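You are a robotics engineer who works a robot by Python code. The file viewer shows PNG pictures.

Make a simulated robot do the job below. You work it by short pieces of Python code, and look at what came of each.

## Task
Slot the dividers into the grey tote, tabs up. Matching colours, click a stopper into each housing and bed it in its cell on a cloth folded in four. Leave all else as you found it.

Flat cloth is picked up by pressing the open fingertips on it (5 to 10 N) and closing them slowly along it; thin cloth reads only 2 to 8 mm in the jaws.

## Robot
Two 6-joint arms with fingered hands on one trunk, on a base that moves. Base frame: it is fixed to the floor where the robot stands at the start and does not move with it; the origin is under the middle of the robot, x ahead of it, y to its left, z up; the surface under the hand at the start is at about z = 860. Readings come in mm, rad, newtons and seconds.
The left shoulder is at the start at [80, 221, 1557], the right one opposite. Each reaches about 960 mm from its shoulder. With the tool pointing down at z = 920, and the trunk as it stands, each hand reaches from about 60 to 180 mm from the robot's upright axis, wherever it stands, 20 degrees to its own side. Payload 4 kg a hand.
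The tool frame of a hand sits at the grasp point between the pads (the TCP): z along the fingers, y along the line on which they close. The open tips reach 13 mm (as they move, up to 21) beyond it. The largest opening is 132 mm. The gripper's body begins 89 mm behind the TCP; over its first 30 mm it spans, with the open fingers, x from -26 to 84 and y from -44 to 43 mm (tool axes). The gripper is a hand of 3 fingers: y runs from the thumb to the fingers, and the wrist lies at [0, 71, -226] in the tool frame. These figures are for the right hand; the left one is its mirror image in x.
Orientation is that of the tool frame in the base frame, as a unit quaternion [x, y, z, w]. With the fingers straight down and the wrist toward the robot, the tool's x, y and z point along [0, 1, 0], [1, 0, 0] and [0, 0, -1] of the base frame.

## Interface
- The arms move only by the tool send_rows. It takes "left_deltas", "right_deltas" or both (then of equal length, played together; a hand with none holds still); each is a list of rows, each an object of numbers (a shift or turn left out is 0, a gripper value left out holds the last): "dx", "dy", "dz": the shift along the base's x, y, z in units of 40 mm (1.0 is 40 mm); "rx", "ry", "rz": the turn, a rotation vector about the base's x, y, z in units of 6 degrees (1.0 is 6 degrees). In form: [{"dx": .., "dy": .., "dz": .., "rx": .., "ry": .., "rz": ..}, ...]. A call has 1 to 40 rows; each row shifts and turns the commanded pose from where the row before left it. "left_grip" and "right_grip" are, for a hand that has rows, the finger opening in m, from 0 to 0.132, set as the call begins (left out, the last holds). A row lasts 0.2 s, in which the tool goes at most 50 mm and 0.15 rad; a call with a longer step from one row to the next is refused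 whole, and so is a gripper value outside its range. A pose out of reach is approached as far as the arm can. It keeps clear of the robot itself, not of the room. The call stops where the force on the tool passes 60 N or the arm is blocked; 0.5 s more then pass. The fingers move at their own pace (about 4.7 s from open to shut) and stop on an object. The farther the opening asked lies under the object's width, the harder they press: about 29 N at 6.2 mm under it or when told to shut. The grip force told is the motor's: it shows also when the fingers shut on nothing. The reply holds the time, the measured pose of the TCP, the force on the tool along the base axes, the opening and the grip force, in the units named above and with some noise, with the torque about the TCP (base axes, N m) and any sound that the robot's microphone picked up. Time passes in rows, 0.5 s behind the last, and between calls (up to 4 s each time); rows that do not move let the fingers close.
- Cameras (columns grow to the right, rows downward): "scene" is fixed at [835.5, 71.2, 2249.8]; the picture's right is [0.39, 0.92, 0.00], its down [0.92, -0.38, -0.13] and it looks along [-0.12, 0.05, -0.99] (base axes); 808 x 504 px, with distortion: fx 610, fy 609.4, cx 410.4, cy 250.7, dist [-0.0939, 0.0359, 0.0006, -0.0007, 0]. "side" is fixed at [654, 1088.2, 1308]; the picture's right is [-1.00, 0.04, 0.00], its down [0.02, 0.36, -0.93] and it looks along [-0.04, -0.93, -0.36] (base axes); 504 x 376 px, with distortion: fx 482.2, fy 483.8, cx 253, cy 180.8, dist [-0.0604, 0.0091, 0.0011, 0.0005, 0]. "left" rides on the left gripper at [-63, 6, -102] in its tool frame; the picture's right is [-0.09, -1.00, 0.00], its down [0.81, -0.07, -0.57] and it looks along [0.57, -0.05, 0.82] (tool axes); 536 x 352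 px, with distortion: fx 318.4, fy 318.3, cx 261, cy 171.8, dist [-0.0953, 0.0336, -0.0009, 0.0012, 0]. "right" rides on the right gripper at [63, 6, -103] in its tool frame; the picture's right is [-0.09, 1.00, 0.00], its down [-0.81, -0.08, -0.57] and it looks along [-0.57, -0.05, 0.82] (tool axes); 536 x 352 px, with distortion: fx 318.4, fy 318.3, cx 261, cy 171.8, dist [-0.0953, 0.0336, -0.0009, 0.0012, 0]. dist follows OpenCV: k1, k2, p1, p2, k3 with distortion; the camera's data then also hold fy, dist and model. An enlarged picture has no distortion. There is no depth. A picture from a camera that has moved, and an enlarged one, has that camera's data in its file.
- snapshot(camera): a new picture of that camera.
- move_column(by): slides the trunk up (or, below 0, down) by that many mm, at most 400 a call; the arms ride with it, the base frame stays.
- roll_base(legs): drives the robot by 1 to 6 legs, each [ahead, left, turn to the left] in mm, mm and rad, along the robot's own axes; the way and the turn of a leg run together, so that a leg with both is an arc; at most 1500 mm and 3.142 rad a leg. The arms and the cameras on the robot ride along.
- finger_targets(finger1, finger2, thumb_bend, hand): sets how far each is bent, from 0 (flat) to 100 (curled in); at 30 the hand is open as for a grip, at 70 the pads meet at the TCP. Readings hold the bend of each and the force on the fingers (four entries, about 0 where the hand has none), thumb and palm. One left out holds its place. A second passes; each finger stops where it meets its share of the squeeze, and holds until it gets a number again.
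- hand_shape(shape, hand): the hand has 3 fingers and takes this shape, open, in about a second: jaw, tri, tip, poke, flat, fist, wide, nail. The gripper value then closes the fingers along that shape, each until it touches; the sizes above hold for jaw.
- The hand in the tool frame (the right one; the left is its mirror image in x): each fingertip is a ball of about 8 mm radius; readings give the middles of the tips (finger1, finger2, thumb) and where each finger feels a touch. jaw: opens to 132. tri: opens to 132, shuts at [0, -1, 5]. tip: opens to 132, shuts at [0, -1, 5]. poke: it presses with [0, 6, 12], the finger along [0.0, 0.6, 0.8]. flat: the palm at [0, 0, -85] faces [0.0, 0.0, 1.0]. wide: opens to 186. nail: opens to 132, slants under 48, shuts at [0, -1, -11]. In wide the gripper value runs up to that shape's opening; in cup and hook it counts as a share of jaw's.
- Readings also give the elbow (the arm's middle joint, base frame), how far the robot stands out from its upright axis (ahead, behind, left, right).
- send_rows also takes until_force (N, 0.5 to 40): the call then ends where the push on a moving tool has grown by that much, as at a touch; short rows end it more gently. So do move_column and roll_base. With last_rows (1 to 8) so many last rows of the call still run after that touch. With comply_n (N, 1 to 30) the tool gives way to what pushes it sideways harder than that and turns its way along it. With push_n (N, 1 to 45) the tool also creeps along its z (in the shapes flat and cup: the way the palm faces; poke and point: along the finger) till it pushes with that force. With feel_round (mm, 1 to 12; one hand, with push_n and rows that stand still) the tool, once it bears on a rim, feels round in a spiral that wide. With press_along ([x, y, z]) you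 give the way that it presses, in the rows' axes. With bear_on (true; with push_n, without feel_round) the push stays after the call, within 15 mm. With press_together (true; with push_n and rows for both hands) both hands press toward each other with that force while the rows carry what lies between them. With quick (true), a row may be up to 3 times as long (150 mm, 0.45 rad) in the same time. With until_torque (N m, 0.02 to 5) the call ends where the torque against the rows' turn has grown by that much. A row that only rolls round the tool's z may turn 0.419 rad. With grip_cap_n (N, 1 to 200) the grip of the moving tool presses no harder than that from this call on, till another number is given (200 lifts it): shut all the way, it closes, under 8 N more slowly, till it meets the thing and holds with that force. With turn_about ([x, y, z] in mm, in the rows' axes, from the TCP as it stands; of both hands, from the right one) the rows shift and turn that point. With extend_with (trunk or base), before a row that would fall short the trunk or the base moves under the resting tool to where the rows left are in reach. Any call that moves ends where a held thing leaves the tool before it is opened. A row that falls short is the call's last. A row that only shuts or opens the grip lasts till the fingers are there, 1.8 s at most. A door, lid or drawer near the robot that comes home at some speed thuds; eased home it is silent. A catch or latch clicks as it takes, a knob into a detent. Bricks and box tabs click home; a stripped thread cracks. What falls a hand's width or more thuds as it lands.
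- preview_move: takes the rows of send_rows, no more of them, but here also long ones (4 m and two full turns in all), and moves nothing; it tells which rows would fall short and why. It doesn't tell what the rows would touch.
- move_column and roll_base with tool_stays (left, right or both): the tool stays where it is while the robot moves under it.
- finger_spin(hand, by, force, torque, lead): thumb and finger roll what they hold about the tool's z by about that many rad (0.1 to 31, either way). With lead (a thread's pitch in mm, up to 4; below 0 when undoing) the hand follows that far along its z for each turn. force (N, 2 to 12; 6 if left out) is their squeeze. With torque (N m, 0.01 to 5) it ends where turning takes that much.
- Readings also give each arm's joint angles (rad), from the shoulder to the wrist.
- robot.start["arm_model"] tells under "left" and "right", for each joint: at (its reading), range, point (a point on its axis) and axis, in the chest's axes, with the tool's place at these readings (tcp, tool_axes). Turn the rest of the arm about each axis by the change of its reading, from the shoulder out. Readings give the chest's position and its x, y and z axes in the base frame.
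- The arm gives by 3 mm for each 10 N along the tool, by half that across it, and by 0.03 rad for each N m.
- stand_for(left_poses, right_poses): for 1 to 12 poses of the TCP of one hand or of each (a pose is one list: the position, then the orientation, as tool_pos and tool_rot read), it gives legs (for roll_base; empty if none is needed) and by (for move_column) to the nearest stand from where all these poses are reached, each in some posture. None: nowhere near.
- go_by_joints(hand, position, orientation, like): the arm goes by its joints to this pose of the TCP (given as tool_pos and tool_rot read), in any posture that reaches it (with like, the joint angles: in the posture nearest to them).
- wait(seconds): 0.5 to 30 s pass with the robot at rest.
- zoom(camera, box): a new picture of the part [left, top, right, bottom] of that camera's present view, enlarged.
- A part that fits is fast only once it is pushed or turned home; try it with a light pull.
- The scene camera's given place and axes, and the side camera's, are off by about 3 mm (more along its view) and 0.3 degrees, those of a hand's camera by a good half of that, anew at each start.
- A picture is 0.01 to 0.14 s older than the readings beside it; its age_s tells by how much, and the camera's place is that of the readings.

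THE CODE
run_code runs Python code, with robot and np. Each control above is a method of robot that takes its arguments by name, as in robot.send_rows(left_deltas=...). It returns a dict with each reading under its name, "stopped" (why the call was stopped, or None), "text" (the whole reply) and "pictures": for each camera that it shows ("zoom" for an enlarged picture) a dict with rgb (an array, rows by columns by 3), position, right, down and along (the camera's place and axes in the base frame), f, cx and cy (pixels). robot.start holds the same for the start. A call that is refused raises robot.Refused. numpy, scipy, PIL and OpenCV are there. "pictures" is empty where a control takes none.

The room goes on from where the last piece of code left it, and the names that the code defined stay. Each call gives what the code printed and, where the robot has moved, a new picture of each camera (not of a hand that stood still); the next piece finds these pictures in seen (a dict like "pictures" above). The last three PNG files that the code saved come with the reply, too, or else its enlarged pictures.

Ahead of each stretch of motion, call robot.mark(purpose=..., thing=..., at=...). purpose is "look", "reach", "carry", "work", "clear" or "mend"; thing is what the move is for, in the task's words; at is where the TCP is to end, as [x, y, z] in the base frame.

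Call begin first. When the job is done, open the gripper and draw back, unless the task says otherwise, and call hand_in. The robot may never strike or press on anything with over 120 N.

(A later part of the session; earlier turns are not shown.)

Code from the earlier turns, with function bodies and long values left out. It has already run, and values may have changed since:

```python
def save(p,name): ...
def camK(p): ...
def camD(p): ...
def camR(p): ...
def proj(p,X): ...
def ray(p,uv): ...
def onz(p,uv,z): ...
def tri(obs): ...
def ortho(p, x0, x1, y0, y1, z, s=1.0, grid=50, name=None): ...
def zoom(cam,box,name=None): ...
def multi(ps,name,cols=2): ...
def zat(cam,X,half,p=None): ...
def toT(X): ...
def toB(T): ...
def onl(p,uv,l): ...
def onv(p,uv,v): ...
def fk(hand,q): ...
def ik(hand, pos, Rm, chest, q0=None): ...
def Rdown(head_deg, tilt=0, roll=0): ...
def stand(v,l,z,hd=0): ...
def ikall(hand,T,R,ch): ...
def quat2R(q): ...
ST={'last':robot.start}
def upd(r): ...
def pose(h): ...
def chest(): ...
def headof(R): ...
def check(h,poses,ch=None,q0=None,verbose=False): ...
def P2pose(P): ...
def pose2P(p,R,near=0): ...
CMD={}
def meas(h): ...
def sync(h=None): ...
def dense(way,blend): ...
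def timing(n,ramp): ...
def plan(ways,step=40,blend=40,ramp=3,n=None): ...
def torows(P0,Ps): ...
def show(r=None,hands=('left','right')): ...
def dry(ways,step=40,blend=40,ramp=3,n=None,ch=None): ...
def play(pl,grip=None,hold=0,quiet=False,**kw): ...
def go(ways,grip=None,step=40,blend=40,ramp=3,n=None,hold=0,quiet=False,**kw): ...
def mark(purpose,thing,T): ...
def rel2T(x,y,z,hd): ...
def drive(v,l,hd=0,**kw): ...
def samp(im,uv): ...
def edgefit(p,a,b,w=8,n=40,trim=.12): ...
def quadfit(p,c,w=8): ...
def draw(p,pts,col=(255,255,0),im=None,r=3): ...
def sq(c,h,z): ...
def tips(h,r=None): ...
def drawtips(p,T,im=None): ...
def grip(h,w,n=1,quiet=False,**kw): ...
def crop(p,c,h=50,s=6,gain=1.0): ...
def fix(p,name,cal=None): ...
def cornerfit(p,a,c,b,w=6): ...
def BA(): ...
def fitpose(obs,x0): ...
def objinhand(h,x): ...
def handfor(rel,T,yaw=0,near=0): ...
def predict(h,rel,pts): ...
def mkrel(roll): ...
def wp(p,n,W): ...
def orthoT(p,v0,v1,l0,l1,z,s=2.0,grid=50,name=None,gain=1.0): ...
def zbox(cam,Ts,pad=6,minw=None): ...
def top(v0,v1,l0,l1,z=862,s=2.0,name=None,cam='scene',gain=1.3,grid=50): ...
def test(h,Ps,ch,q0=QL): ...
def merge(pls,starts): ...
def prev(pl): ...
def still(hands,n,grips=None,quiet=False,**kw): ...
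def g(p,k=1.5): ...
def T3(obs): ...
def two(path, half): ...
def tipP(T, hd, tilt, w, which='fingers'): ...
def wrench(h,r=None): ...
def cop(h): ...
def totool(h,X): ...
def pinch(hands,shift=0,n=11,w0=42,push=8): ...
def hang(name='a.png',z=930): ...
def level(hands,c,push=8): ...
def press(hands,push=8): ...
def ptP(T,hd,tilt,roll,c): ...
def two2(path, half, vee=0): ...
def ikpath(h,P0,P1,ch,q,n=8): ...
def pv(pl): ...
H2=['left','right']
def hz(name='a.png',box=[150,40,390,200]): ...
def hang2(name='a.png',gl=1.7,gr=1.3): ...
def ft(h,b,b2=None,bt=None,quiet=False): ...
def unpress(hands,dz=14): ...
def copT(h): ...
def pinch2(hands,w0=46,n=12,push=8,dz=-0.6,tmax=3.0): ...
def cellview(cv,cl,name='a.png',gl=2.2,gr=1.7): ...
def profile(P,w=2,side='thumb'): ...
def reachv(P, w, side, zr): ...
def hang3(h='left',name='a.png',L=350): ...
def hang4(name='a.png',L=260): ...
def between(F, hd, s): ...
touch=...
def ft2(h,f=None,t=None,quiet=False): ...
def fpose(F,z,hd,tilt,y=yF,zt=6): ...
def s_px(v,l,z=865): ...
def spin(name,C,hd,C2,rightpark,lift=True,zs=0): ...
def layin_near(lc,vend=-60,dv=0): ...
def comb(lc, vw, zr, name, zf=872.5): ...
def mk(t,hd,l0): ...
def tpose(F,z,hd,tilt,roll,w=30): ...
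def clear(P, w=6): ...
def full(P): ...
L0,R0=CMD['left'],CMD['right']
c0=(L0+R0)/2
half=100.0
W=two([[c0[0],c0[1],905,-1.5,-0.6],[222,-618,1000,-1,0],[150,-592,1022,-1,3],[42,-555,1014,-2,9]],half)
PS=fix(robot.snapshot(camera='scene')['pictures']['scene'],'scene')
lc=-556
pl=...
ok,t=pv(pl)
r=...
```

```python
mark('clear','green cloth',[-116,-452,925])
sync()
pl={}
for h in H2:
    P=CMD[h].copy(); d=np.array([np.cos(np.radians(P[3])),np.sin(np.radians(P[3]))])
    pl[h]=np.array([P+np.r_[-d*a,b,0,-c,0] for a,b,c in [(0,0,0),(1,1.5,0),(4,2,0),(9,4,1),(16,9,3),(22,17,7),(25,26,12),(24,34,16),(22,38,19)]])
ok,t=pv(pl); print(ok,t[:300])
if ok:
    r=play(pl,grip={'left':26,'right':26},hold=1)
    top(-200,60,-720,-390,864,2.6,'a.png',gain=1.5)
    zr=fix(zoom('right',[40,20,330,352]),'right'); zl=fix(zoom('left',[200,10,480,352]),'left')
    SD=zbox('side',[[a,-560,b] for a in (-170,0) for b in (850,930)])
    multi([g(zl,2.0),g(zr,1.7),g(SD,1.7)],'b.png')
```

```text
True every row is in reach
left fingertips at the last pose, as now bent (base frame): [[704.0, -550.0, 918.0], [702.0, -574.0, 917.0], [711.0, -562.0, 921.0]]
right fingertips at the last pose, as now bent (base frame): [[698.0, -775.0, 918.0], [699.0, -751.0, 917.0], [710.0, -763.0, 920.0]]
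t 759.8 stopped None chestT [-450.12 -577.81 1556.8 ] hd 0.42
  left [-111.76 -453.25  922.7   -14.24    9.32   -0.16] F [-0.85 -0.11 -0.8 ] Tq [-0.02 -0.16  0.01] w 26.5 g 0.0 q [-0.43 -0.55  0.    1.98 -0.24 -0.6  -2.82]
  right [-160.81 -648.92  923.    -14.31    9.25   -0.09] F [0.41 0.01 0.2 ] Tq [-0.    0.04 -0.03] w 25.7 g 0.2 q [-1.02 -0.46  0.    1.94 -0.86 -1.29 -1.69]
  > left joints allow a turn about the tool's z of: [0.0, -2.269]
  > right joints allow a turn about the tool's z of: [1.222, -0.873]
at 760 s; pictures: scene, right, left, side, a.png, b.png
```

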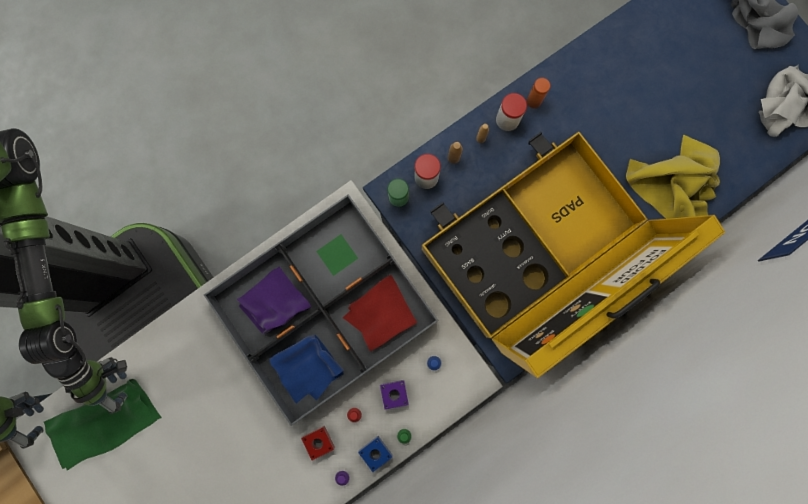

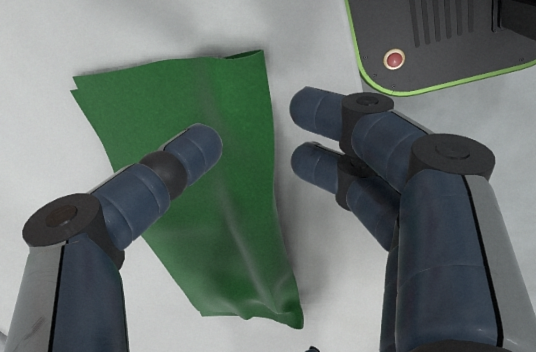

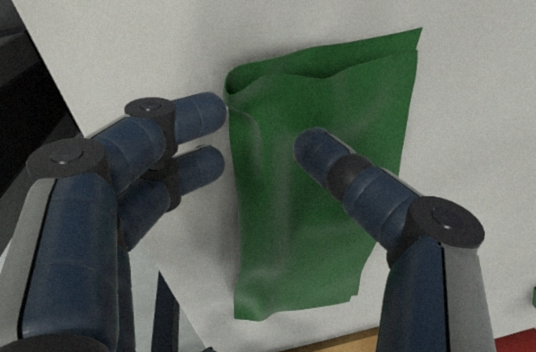

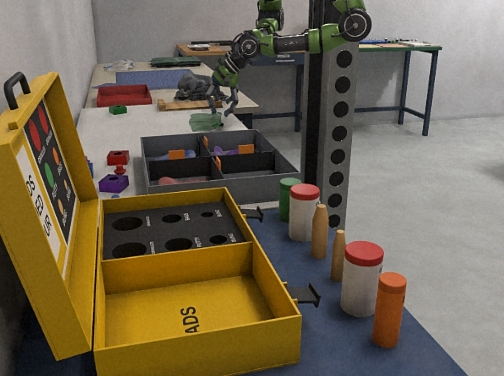

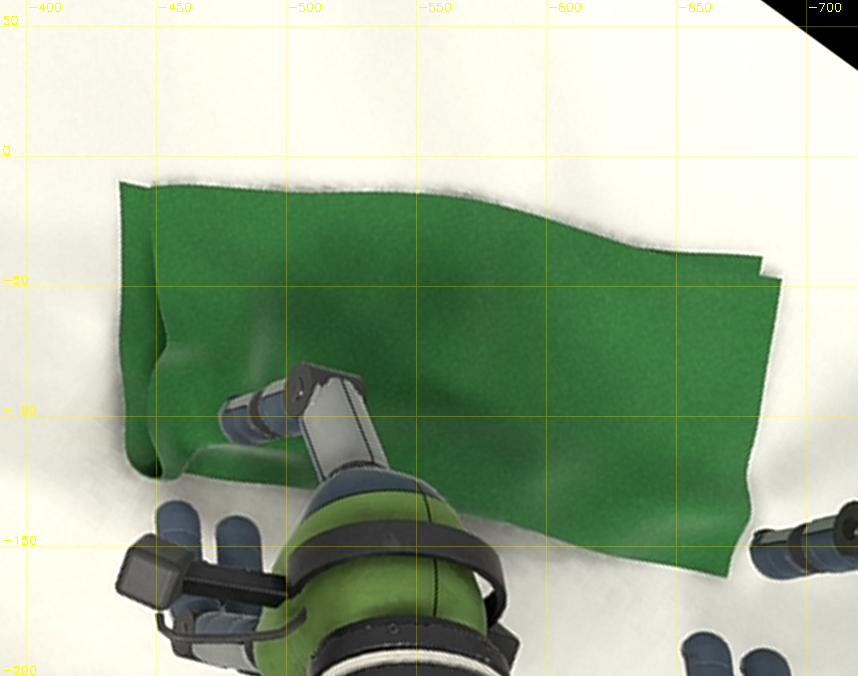

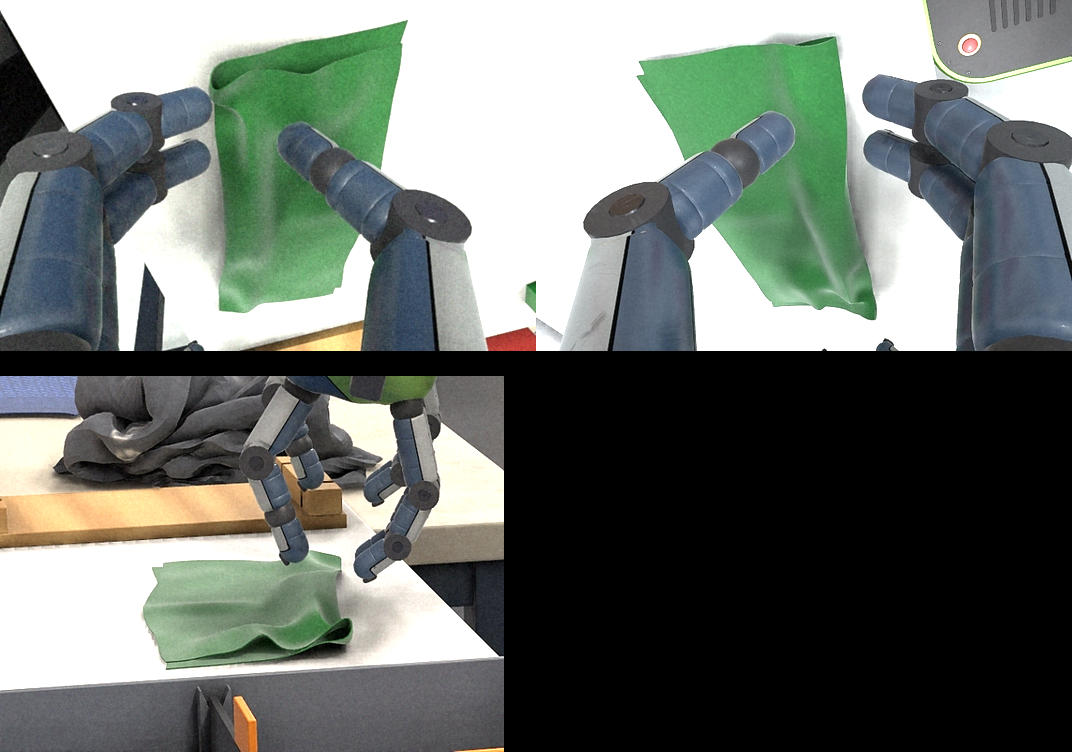

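```python
sync()
C=[-82,-560]; hd=81.5; C2=[-45,-576]
mark('reach','green cloth',[C[0],C[1],878])
L=CMD['left']; R=CMD['right']
pl=plan({'left':[[(L[0]+C[0])/2,(L[1]+C[1])/2,918,(L[3]+hd)/2,2,0],[C[0],C[1],896,hd-2,-0.3,0],[C[0],C[1],879,hd,-0.3,0]],
         'right':[[-140,-720,950,-18,4,0],[-70,-815,952,-22,-3,0]]},step=20,blend=12,n=17)
print(np.abs(np.diff(pl['left'][:,3])).max())
if prev(pl):
    r=play(pl,grip={'left':92,'right':46},hold=1)
    if not r['stopped']:
        c=touch(['left'],5,5)
        if abs(c['left'][2])>35: c=level(['left'],c,5)
        sync('left'); z=CMD['left'][2]; t=CMD['left'][4]
        pl=plan({'left':[[C2[0]*.85+C[0]*.15,C2[1]*.85+C[1]*.15,z,hd*0.7,t,0],[C2[0],C2[1],z,0,t,0]]},n=17,blend=10)
        if prev(pl):
            mark('work','green cloth',pl['left'][-1]); r=play(pl,push_n=5)
    top(-210,110,-720,-430,864,2.6,'a.png',gain=1.5)
    a=orthoT(fix(robot.snapshot(camera='left')['pictures']['left'],'left'),-200,110,-690,-470,866,1.7,50,None,1.8)
    b=orthoT(fix(robot.snapshot(camera='right')['pictures']['right'],'right'),-200,110,-690,-470,866,1.7,50,None,1.5)
    multi([a,b],'b.png')
```

```text
6.939737946325394
left rows 17 ik err 0.0 margin 0.15 [-0.77  0.05  0.    1.39 -0.57 -1.84 -1.  ]
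right rows 17 ik err 0.0 margin 0.33 [-0.02 -0.36  0.    2.   -0.28 -1.06 -2.67]
every row is in reach
t 764.2 stopped None chestT [-448.89 -578.72 1556.8 ] hd 0.42
  left [ -82.52 -560.3   878.7    81.68   -0.34   -0.13] F [-0.46  0.21 -0.8 ] Tq [-0.02 -0.08  0.02] w 92.8 g 0.1 q [-0.78  0.04  0.    1.41 -0.57 -1.85 -0.99]
  right [ -69.29 -815.22  951.4   -21.85   -3.      0.14] F [-0.36 -0.22 -0.4 ] Tq [ 0.02 -0.09 -0.02] w 45.6 g 0.1 q [-0.02 -0.37  0.    2.01 -0.28 -1.06 -2.67]
  > left joints allow a turn about the tool's z of: [1.92, -0.349]
  > right joints allow a turn about the tool's z of: [1.571, -0.175]
{'left': ('cop', np.float64(17.6), 'F', np.float64(-7.1), array([ -82.37, -560.54,  874.5 ,   81.68,   -0.45,   -0.13]), 92.4)}
left rows 17 ik err 0.0 margin 0.19 [-0.7  -0.09  0.    1.53 -0.52 -0.95 -2.25]
every row is in reach
t 769.6 stopped None chestT [-449.57 -578.56 1556.8 ] hd 0.42
  left [ -43.82 -576.61  874.8    -0.02   -0.27    0.21] F [ 0.23 -0.77  4.2 ] Tq [ 0.12 -0.08  0.04] w 84.6 g 6.1 q [-0.71 -0.09  0.    1.54 -0.53 -0.95 -2.24]
  > left joints allow a turn about the tool's z of: [0.349, -2.094]
at 770 s; pictures: scene, right, left, side, a.png, b.png
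```

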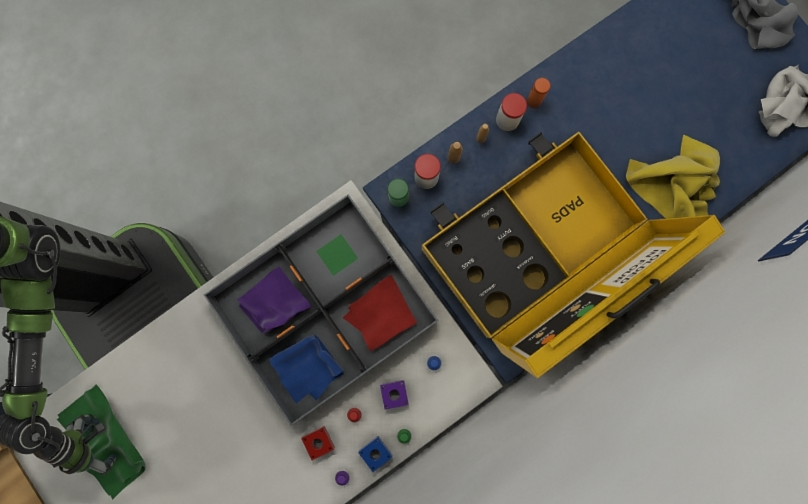

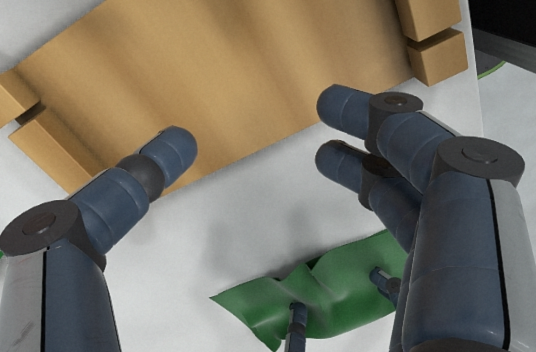

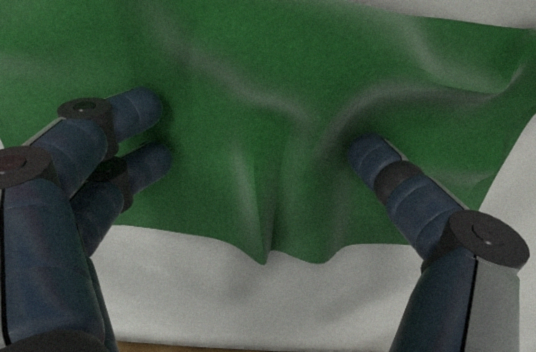

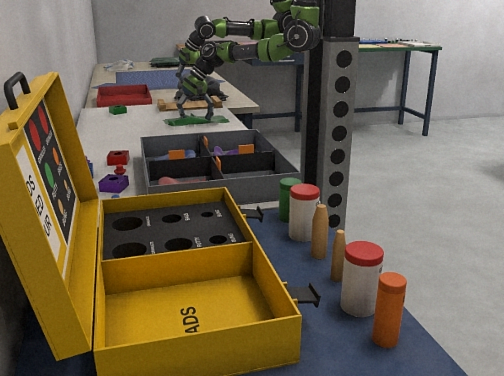

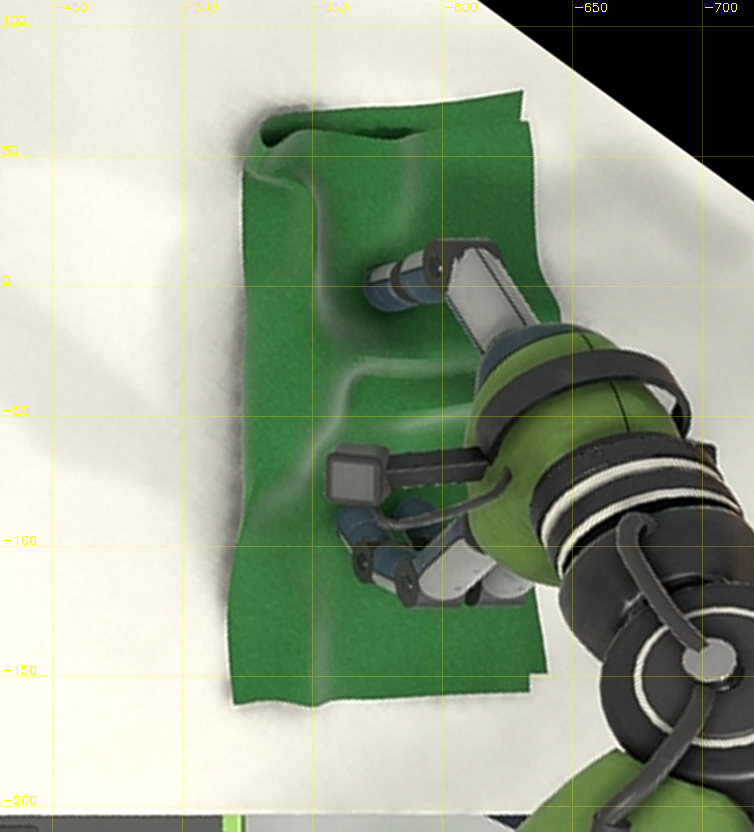

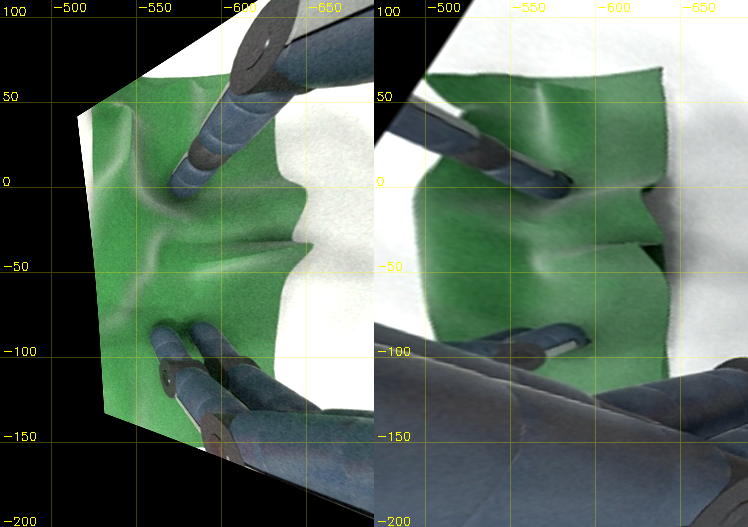

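```python
r=ST['last']; print(r['left_bend'],r['left_fingertips'])
mark('mend','green cloth',CMD['left'])
r=ft('left',41.5)
top(-210,110,-720,-430,864,2.6,'a.png',gain=1.5)
a=orthoT(fix(robot.snapshot(camera='left')['pictures']['left'],'left'),-200,110,-690,-470,866,1.7,50,None,1.8)
b=orthoT(fix(robot.snapshot(camera='right')['pictures']['right'],'right'),-200,110,-690,-470,866,1.7,50,None,1.5)
multi([a,b],'b.png')
```

```text
[44.0, 45.0, 44.0] [[-11.6, 52.2, 4.5], [11.8, 48.8, 5.5], [-0.4, -49.3, 5.2]]
t 771.2 stopped None chestT [-449.55 -578.46 1556.8 ] hd 0.42
  left [ -43.97 -576.36  874.4    -0.18   -0.36    0.29] F [-0.06 -0.7   3.1 ] Tq [ 0.07 -0.05  0.02] w 96.3 g 0.0 q [-0.71 -0.09  0.    1.54 -0.53 -0.95 -2.24]
   [42.0, 42.0, 41.0] [[-12.5, 55.8, 5.2], [11.3, 54.5, 5.7], [-0.4, -56.2, 3.8]]
at 771 s; pictures: scene, left, side, a.png, b.png
```

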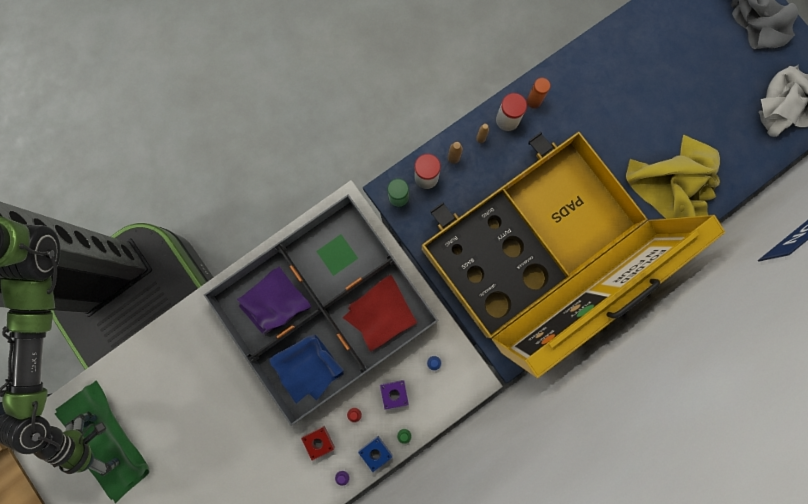

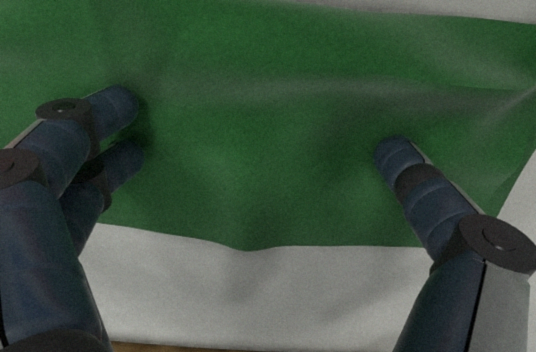

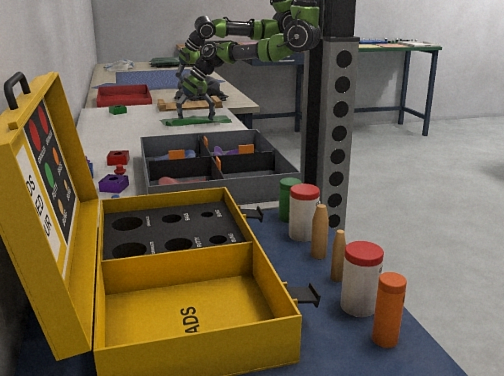

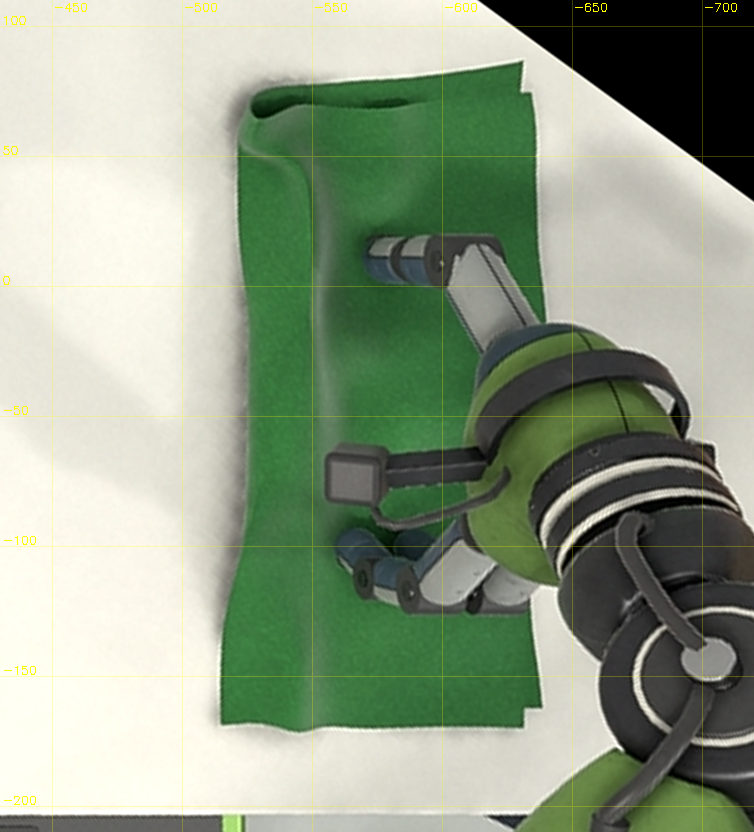

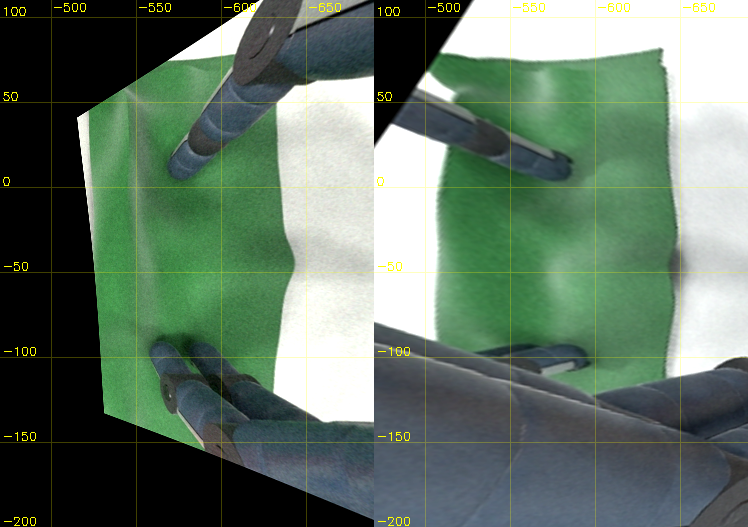

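```python
T_=two2([[-45.5,-578.5,880,0.5,-1.3,4.6]],36); L=np.array(T_['left'][0]); R=np.array(T_['right'][0]); print(L,R)
mark('reach','green cloth',L)
unpress(['left'],20)
sync()
pl=plan({'left':[[-45,-556,906,1,-1,3],L+[0,0,22,0,0,0],L],'right':[[-58,-730,945,-10,-2,-2],R+[0,-8,30,0,0,0],R]},step=22,blend=14,n=16)
ok,t_=pv(pl); print(ok,t_[:300])
if ok:
    r=play(pl,grip={'left':46,'right':46},hold=2)
    a=orthoT(fix(robot.snapshot(camera='left')['pictures']['left'],'left'),-130,40,-665,-495,865,3,25,None,1.8)
    b=orthoT(fix(robot.snapshot(camera='right')['pictures']['right'],'right'),-130,40,-665,-495,864,3,25,None,1.5)
    multi([a,b],'b.png')
```

```text
[ -45.81 -542.5   880.      0.5    -1.3     4.6 ] [ -45.19 -614.5   880.      0.5    -1.3    -4.6 ]
unpress stopped in row 2 (left hand): the held thing left the tool; the commanded pose is now the measured one {'left': np.float64(891.1)}
True every row is in reach
left fingertips at the last pose, as now bent (base frame): [[732.0, -635.0, 875.0], [738.0, -658.0, 877.0], [844.0, -619.0, 875.0]]
right fingertips at the last pose, as now bent (base frame): [[779.0, -722.0, 873.0], [773.0, -698.0, 876.0], [837.0, -695.0, 875.0]]
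t 776.6 stopped None chestT [-448.81 -577.92 1556.8 ] hd 0.42
  left [ -46.07 -541.66  880.3     0.77   -1.11    4.35] F [ 0.08 -0.53 -0.5 ] Tq [ 0.07 -0.02  0.02] w 44.1 g 0.0 q [-0.59 -0.17  0.    1.64 -0.4  -0.89 -2.36]
  right [ -44.79 -613.88  879.7     0.63   -1.31   -4.65] F [0.14 0.58 0.3 ] Tq [-0.08  0.01 -0.05] w 45.6 g 0.1 q [-0.56 -0.18  0.    1.64 -0.38 -0.87 -2.4 ]
  > left joints allow a turn about the tool's z of: [0.349, -0.349]
  > right joints allow a turn about the tool's z of: [0.349, -0.349]
at 777 s; pictures: scene, right, left, side, b.png
```

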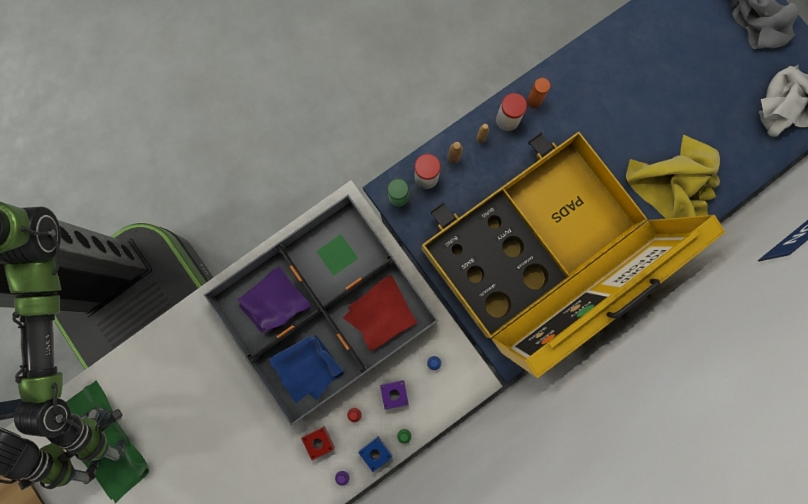

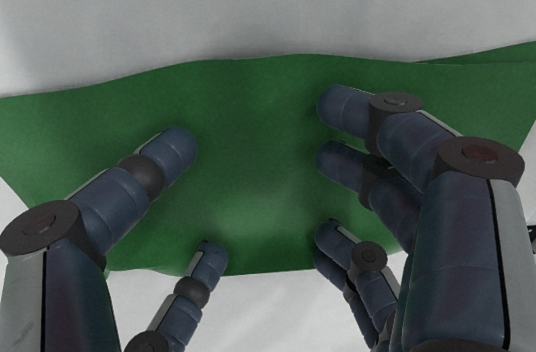

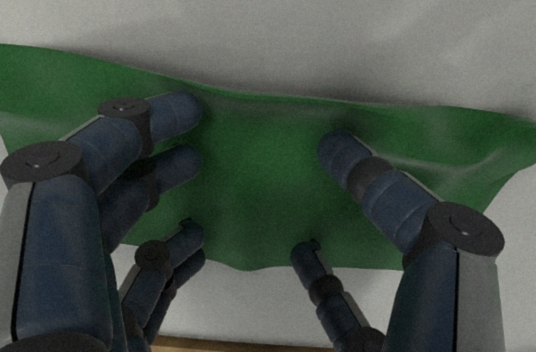

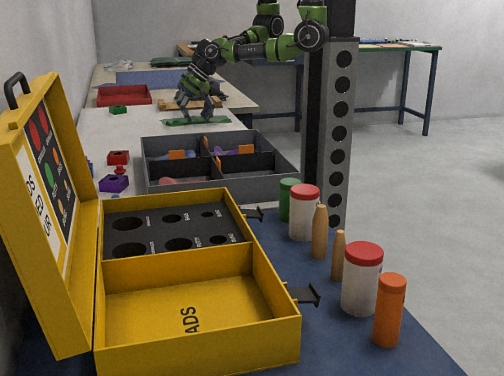

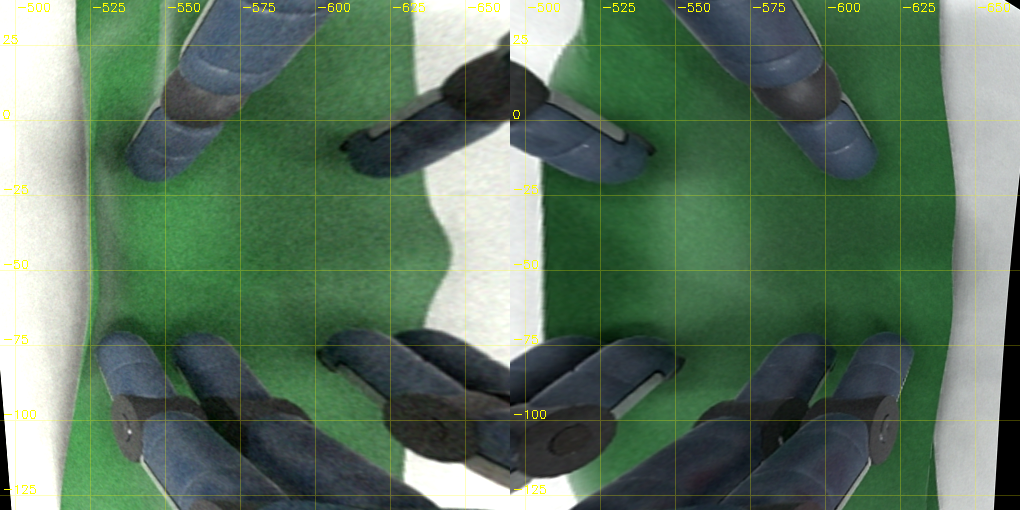

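```python
mark('work','green cloth',[-46,-542,876])
c=press(H2)
r=pinch2(H2)
hz('a.png')
```

```text
{'left': (np.float64(1.9), np.float64(-7.0), array([ -45.97, -542.51,  875.2 ,    0.78,   -0.79,    4.39])), 'right': (np.float64(12.2), np.float64(-8.5), array([ -45.48, -613.3 ,  875.7 ,    0.7 ,   -1.24,   -4.56]))}
{'left': (np.float64(10.3), np.float64(-9.0), np.float64(-1.23)), 'right': (np.float64(-17.9), np.float64(-8.2), np.float64(-1.49))}
{'left': (np.float64(-26.4), np.float64(-7.6), np.float64(-1.35)), 'right': (np.float64(13.0), np.float64(-8.0), np.float64(-1.15))}
t 784.1 stopped None chestT [-450.67 -577.99 1556.8 ] hd 0.42
  left [ -46.   -543.53  875.8     0.45   -3.11    4.77] F [-1.54 -2.62  6.2 ] Tq [ 0.1  -0.11  0.02] w 0.8 g 25.2 q [-0.57 -0.15  0.    1.61 -0.36 -0.89 -2.4 ]
  right [ -45.16 -611.94  876.1     0.54   -2.95   -4.69] F [-1.31  1.44  7.9 ] Tq [ 0.05  0.06 -0.01] w 2.0 g 25.2 q [-0.56 -0.16  0.    1.62 -0.35 -0.89 -2.42]
  > left joints allow a turn about the tool's z of: [0.349, -0.349]
  > right joints allow a turn about the tool's z of: [0.349, -0.349]
left [[-11.7, 6.2, 3.8], [11.6, 2.5, 5.5], [-0.1, -9.9, 2.9]]
right [[11.9, 8.3, 4.0], [-12.1, 6.1, 4.5], [-0.3, -9.3, 4.2]]
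at 784 s; pictures: scene, right, left, side, a.png
```

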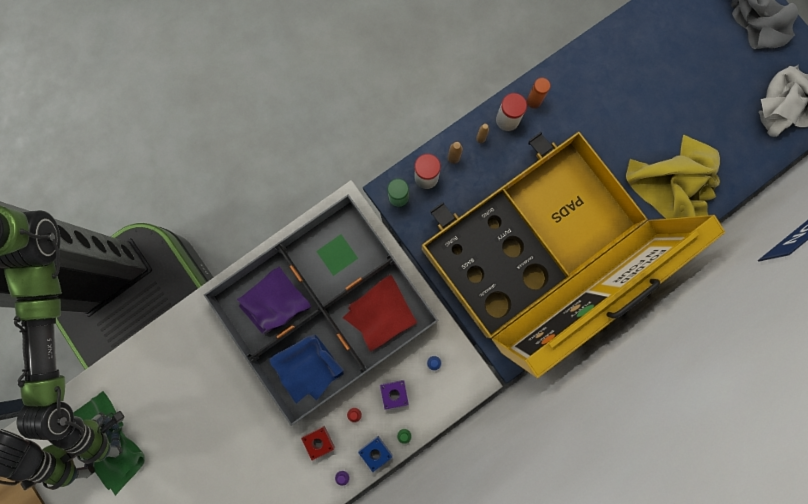

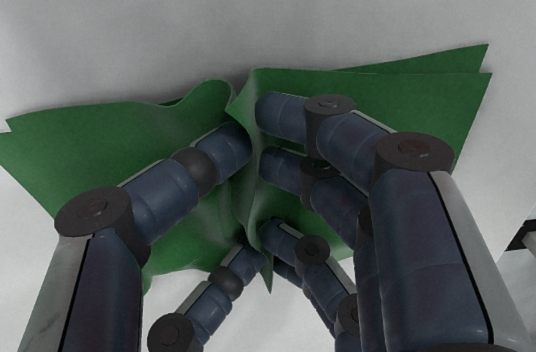

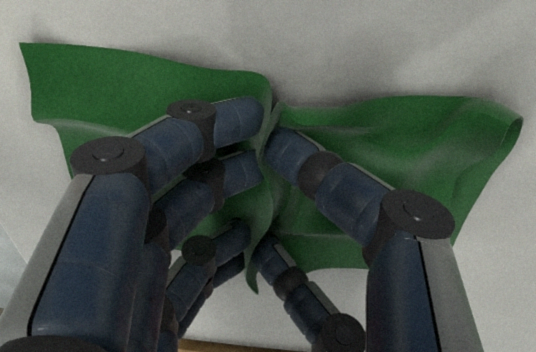

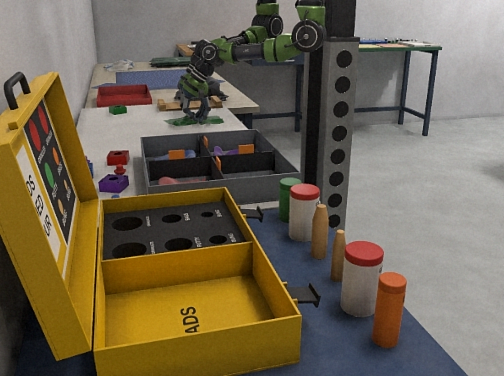

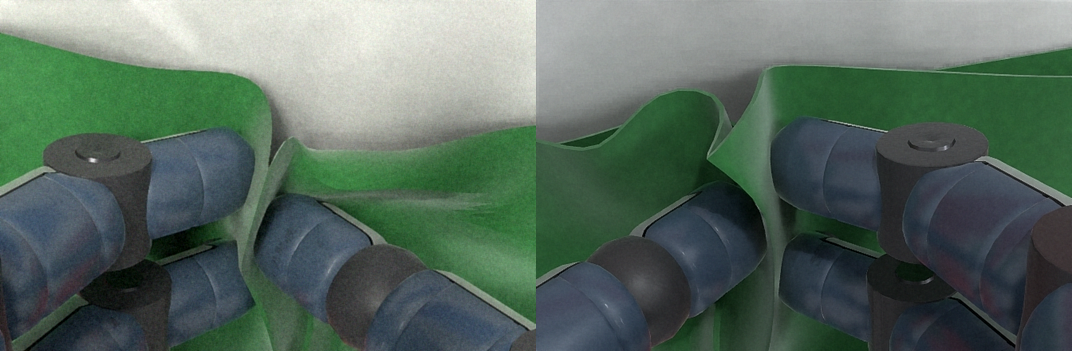

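```python
sync()
pl=plan(two2([[-45.5,-577.7,900,0.5,-3,4.6],[-48,-577.7,985,0.3,-3,4.6],[-90,-577.7,1063,0,-3,4.6]],35.8),step=20,blend=25)
ok,t=pv(pl); print(ok,t[:200])
mark('carry','green cloth',pl['left'][-1])
if ok:
    r=play(pl,hold=1)
    hang2()
```

```text
True every row is in reach
left fingertips at the last pose, as now bent (base frame): [[737.0, -632.0, 1055.0], [745.0, -654.0, 1056.0], [755.0, -640.0, 1056.0]]
right fingertips at the last pose, as now 
t 787.3 stopped None chestT [-449.2  -577.83 1556.8 ] hd 0.42
  left [ -90.19 -542.26 1059.1     0.35   -3.19    4.84] F [-1.59 -5.89 -0.9 ] Tq [-0.02 -0.12 -0.07] w 0.4 g 24.8 q [-0.65 -0.23  0.    2.22 -0.32 -1.42 -2.5 ]
  right [ -90.01 -613.5  1059.1     0.04   -3.22   -4.62] F [ 1.15  4.87 -0.2 ] Tq [ 0.21  0.01 -0.02] w 1.6 g 24.6 q [-0.64 -0.24  0.    2.23 -0.32 -1.42 -2.51]
  > left joints allow a turn about the tool's z of: [0.349, -0.349]
  > right joints allow a turn about the tool's z of: [0.349, -0.349]
at 790 s; pictures: scene, right, left, side, a.png
```

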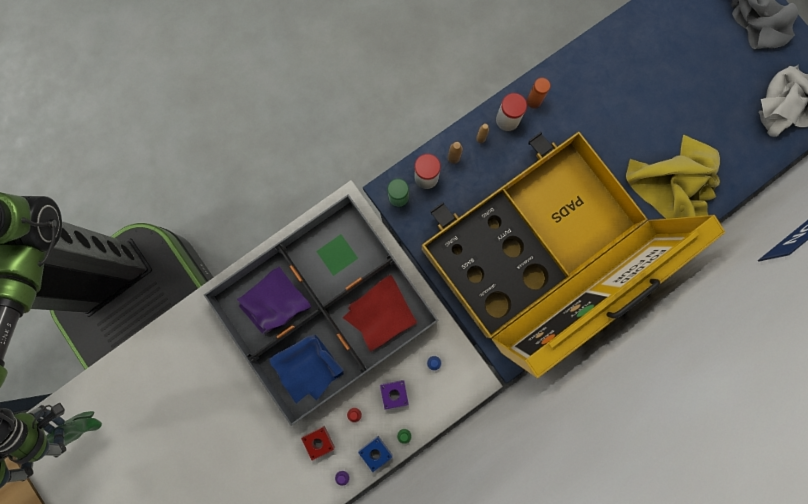

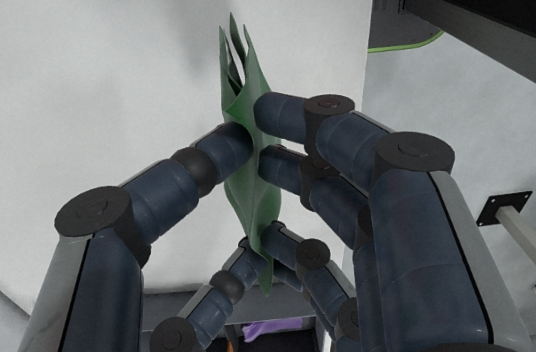

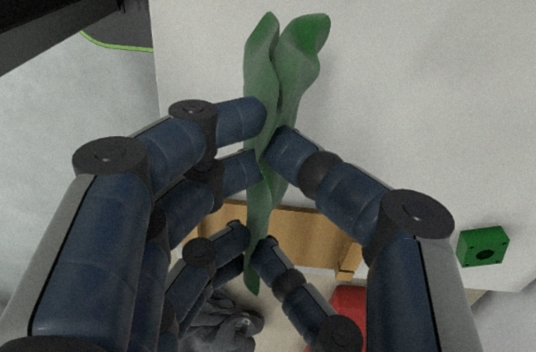

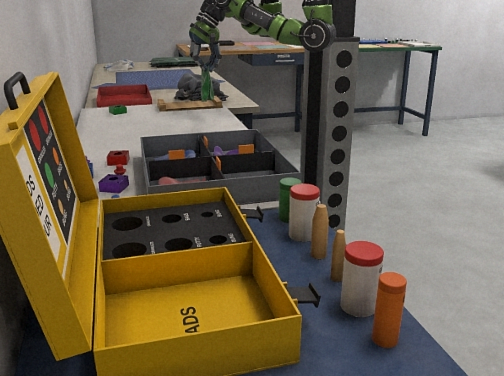

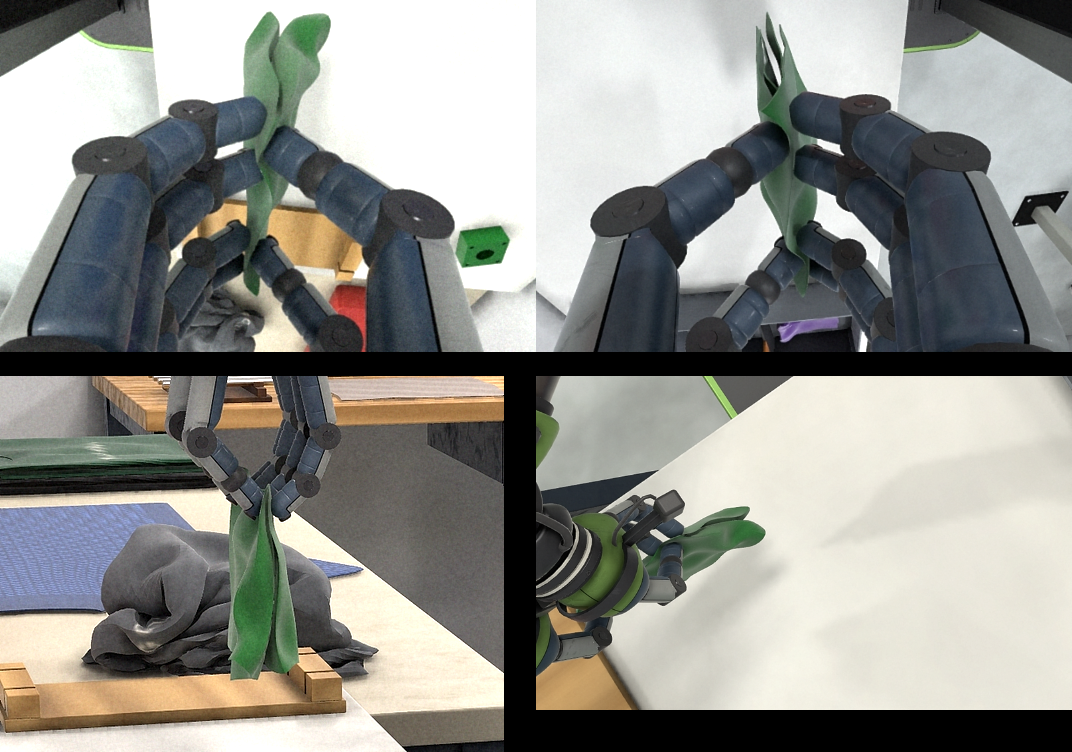

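```python
PS=fix(robot.snapshot(camera='scene')['pictures']['scene'],'scene'); PD=fix(robot.snapshot(camera='side')['pictures']['side'],'side')
print('green bottle top',T3([(PS,(398,192)),(PD,(290,182))]),'red-capped',T3([(PS,(427,166)),(PD,(305,189))]))
mark('carry','green cloth',[-90,130,1059])
r=drive(-452,80)
cellview(-79,98.5)
```

```text
green bottle top (array([-102.18,  290.55,  940.92]), array([1.3, 1.4])) red-capped (array([-105.72,  372.87,  958.16]), array([0., 0.]))
t 794.1 stopped None chestT [-453.13   69.1  1556.8 ] hd 0.24
  left [ -93.89  104.3  1059.5    -0.54   -3.3     4.69] F [-1.81 -5.94 -1.1 ] Tq [-0.04 -0.16 -0.04] w 0.4 g 25.6 q [-0.65 -0.23  0.    2.22 -0.31 -1.42 -2.52]
  right [ -94.06   32.93 1059.2    -0.19   -3.14   -4.69] F [1.25 5.77 0.  ] Tq [ 0.06  0.04 -0.02] w 1.6 g 25.1 q [-0.64 -0.24  0.    2.23 -0.32 -1.42 -2.51]
at 796 s; pictures: scene, right, left, side, a.png
```

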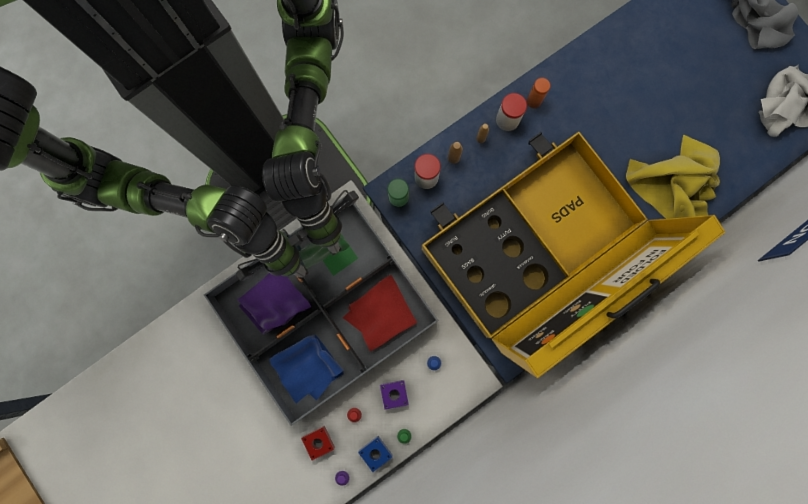

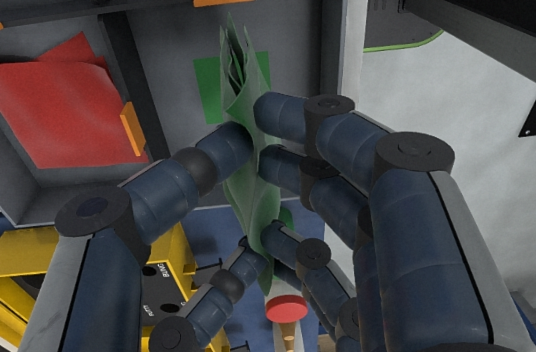

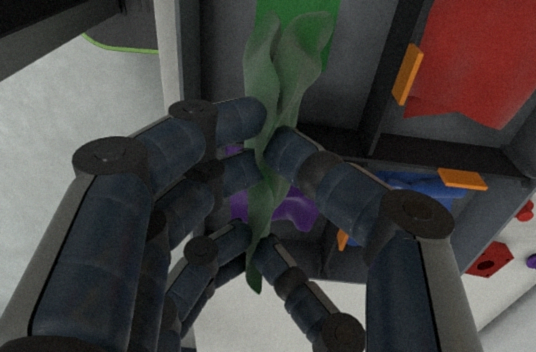

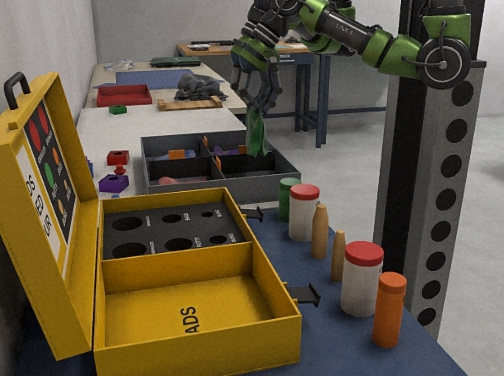

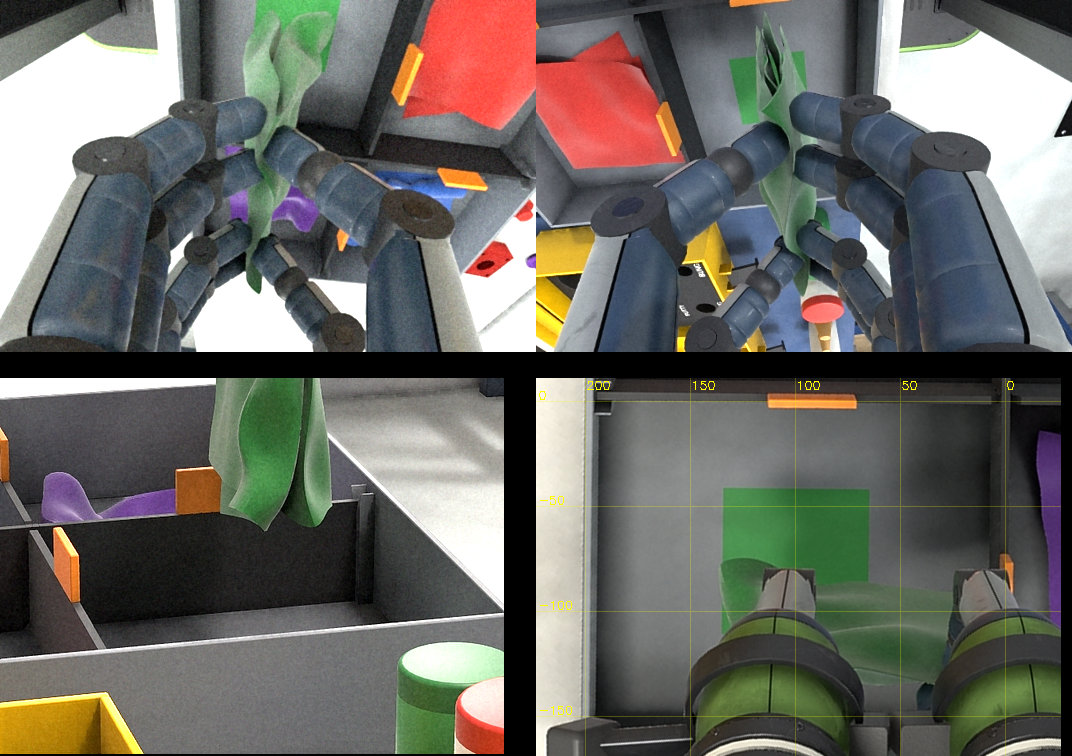

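```python
lc=96
W=[[-140,lc-10,1058,0,-4,4.7],[-214,lc,1047,0,-8,4.7],[-210,lc,987,0,-12,4.7],[-165,lc,967,0,-16,4.7],[-133,lc,944,0,-20,4.7],[-108,lc,912,0,-22,4.7],[-88,lc,895,0,-21,4.7],[-62,lc,892,0,-13,4.7]]
pl=plan(two2(W,35.6),step=22,blend=16)
def clearN(P,w=4):
    out=[]
    for side,(v0,v1,zr) in (('thumb',(-167.5,-163,925)),('finger',(-167.5,-163,925)),('thumb',(3,7.5,914.5))):
        pr=profile(P,w,side); best=1e9
        for a_,b_ in zip(pr[:-1],pr[1:]):
            for t in np.linspace(0,1,12):
                q=a_*(1-t)+b_*t; best=min(best,np.hypot(max(v0-q[0],q[0]-v1,0),max(q[2]-zr,0))-q[3])
        out.append(round(best))
    return out
print([min(clearN(P)) for P in pl['left']])
if prev(pl):
    mark('carry','green cloth',pl['left'][-1])
    r=play(pl,hold=1)
    cellview(-79,98.5)
```

```text
[132, 129, 124, 120, 115, 112, 112, 99, 78, 58, 41, 30, 24, 17, 20, 27, 33, 20, 13, 9, 7]
left rows 21 ik err 0.0 margin 0.18 [-0.44 -0.13  0.    1.65 -0.15 -1.07 -2.62]
right rows 21 ik err 0.0 margin 0.26 [-0.58 -0.06  0.    1.59 -0.22 -1.1  -2.46]
every row is in reach
t 800.5 stopped None chestT [-452.43   71.19 1556.8 ] hd 0.25
  left [-62.32 132.82 892.1   -0.13 -13.24   4.8 ] F [-2.45 -3.43 -0.1 ] Tq [ 0.08 -0.3   0.01] w 0.4 g 24.4 q [-0.45 -0.14  0.    1.67 -0.16 -1.08 -2.62]
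  right [-62.18  62.72 892.1    0.29 -13.03  -4.67] F [0.84 2.27 0.8 ] Tq [ 0.08  0.05 -0.04] w 1.6 g 24.9 q [-0.58 -0.07  0.    1.6  -0.22 -1.1  -2.46]
  > left joints allow a turn about the tool's z of: [0.175, -0.349]
  > right joints allow a turn about the tool's z of: [0.349, -0.349]
at 800 s; pictures: scene, right, left, side, a.png
```

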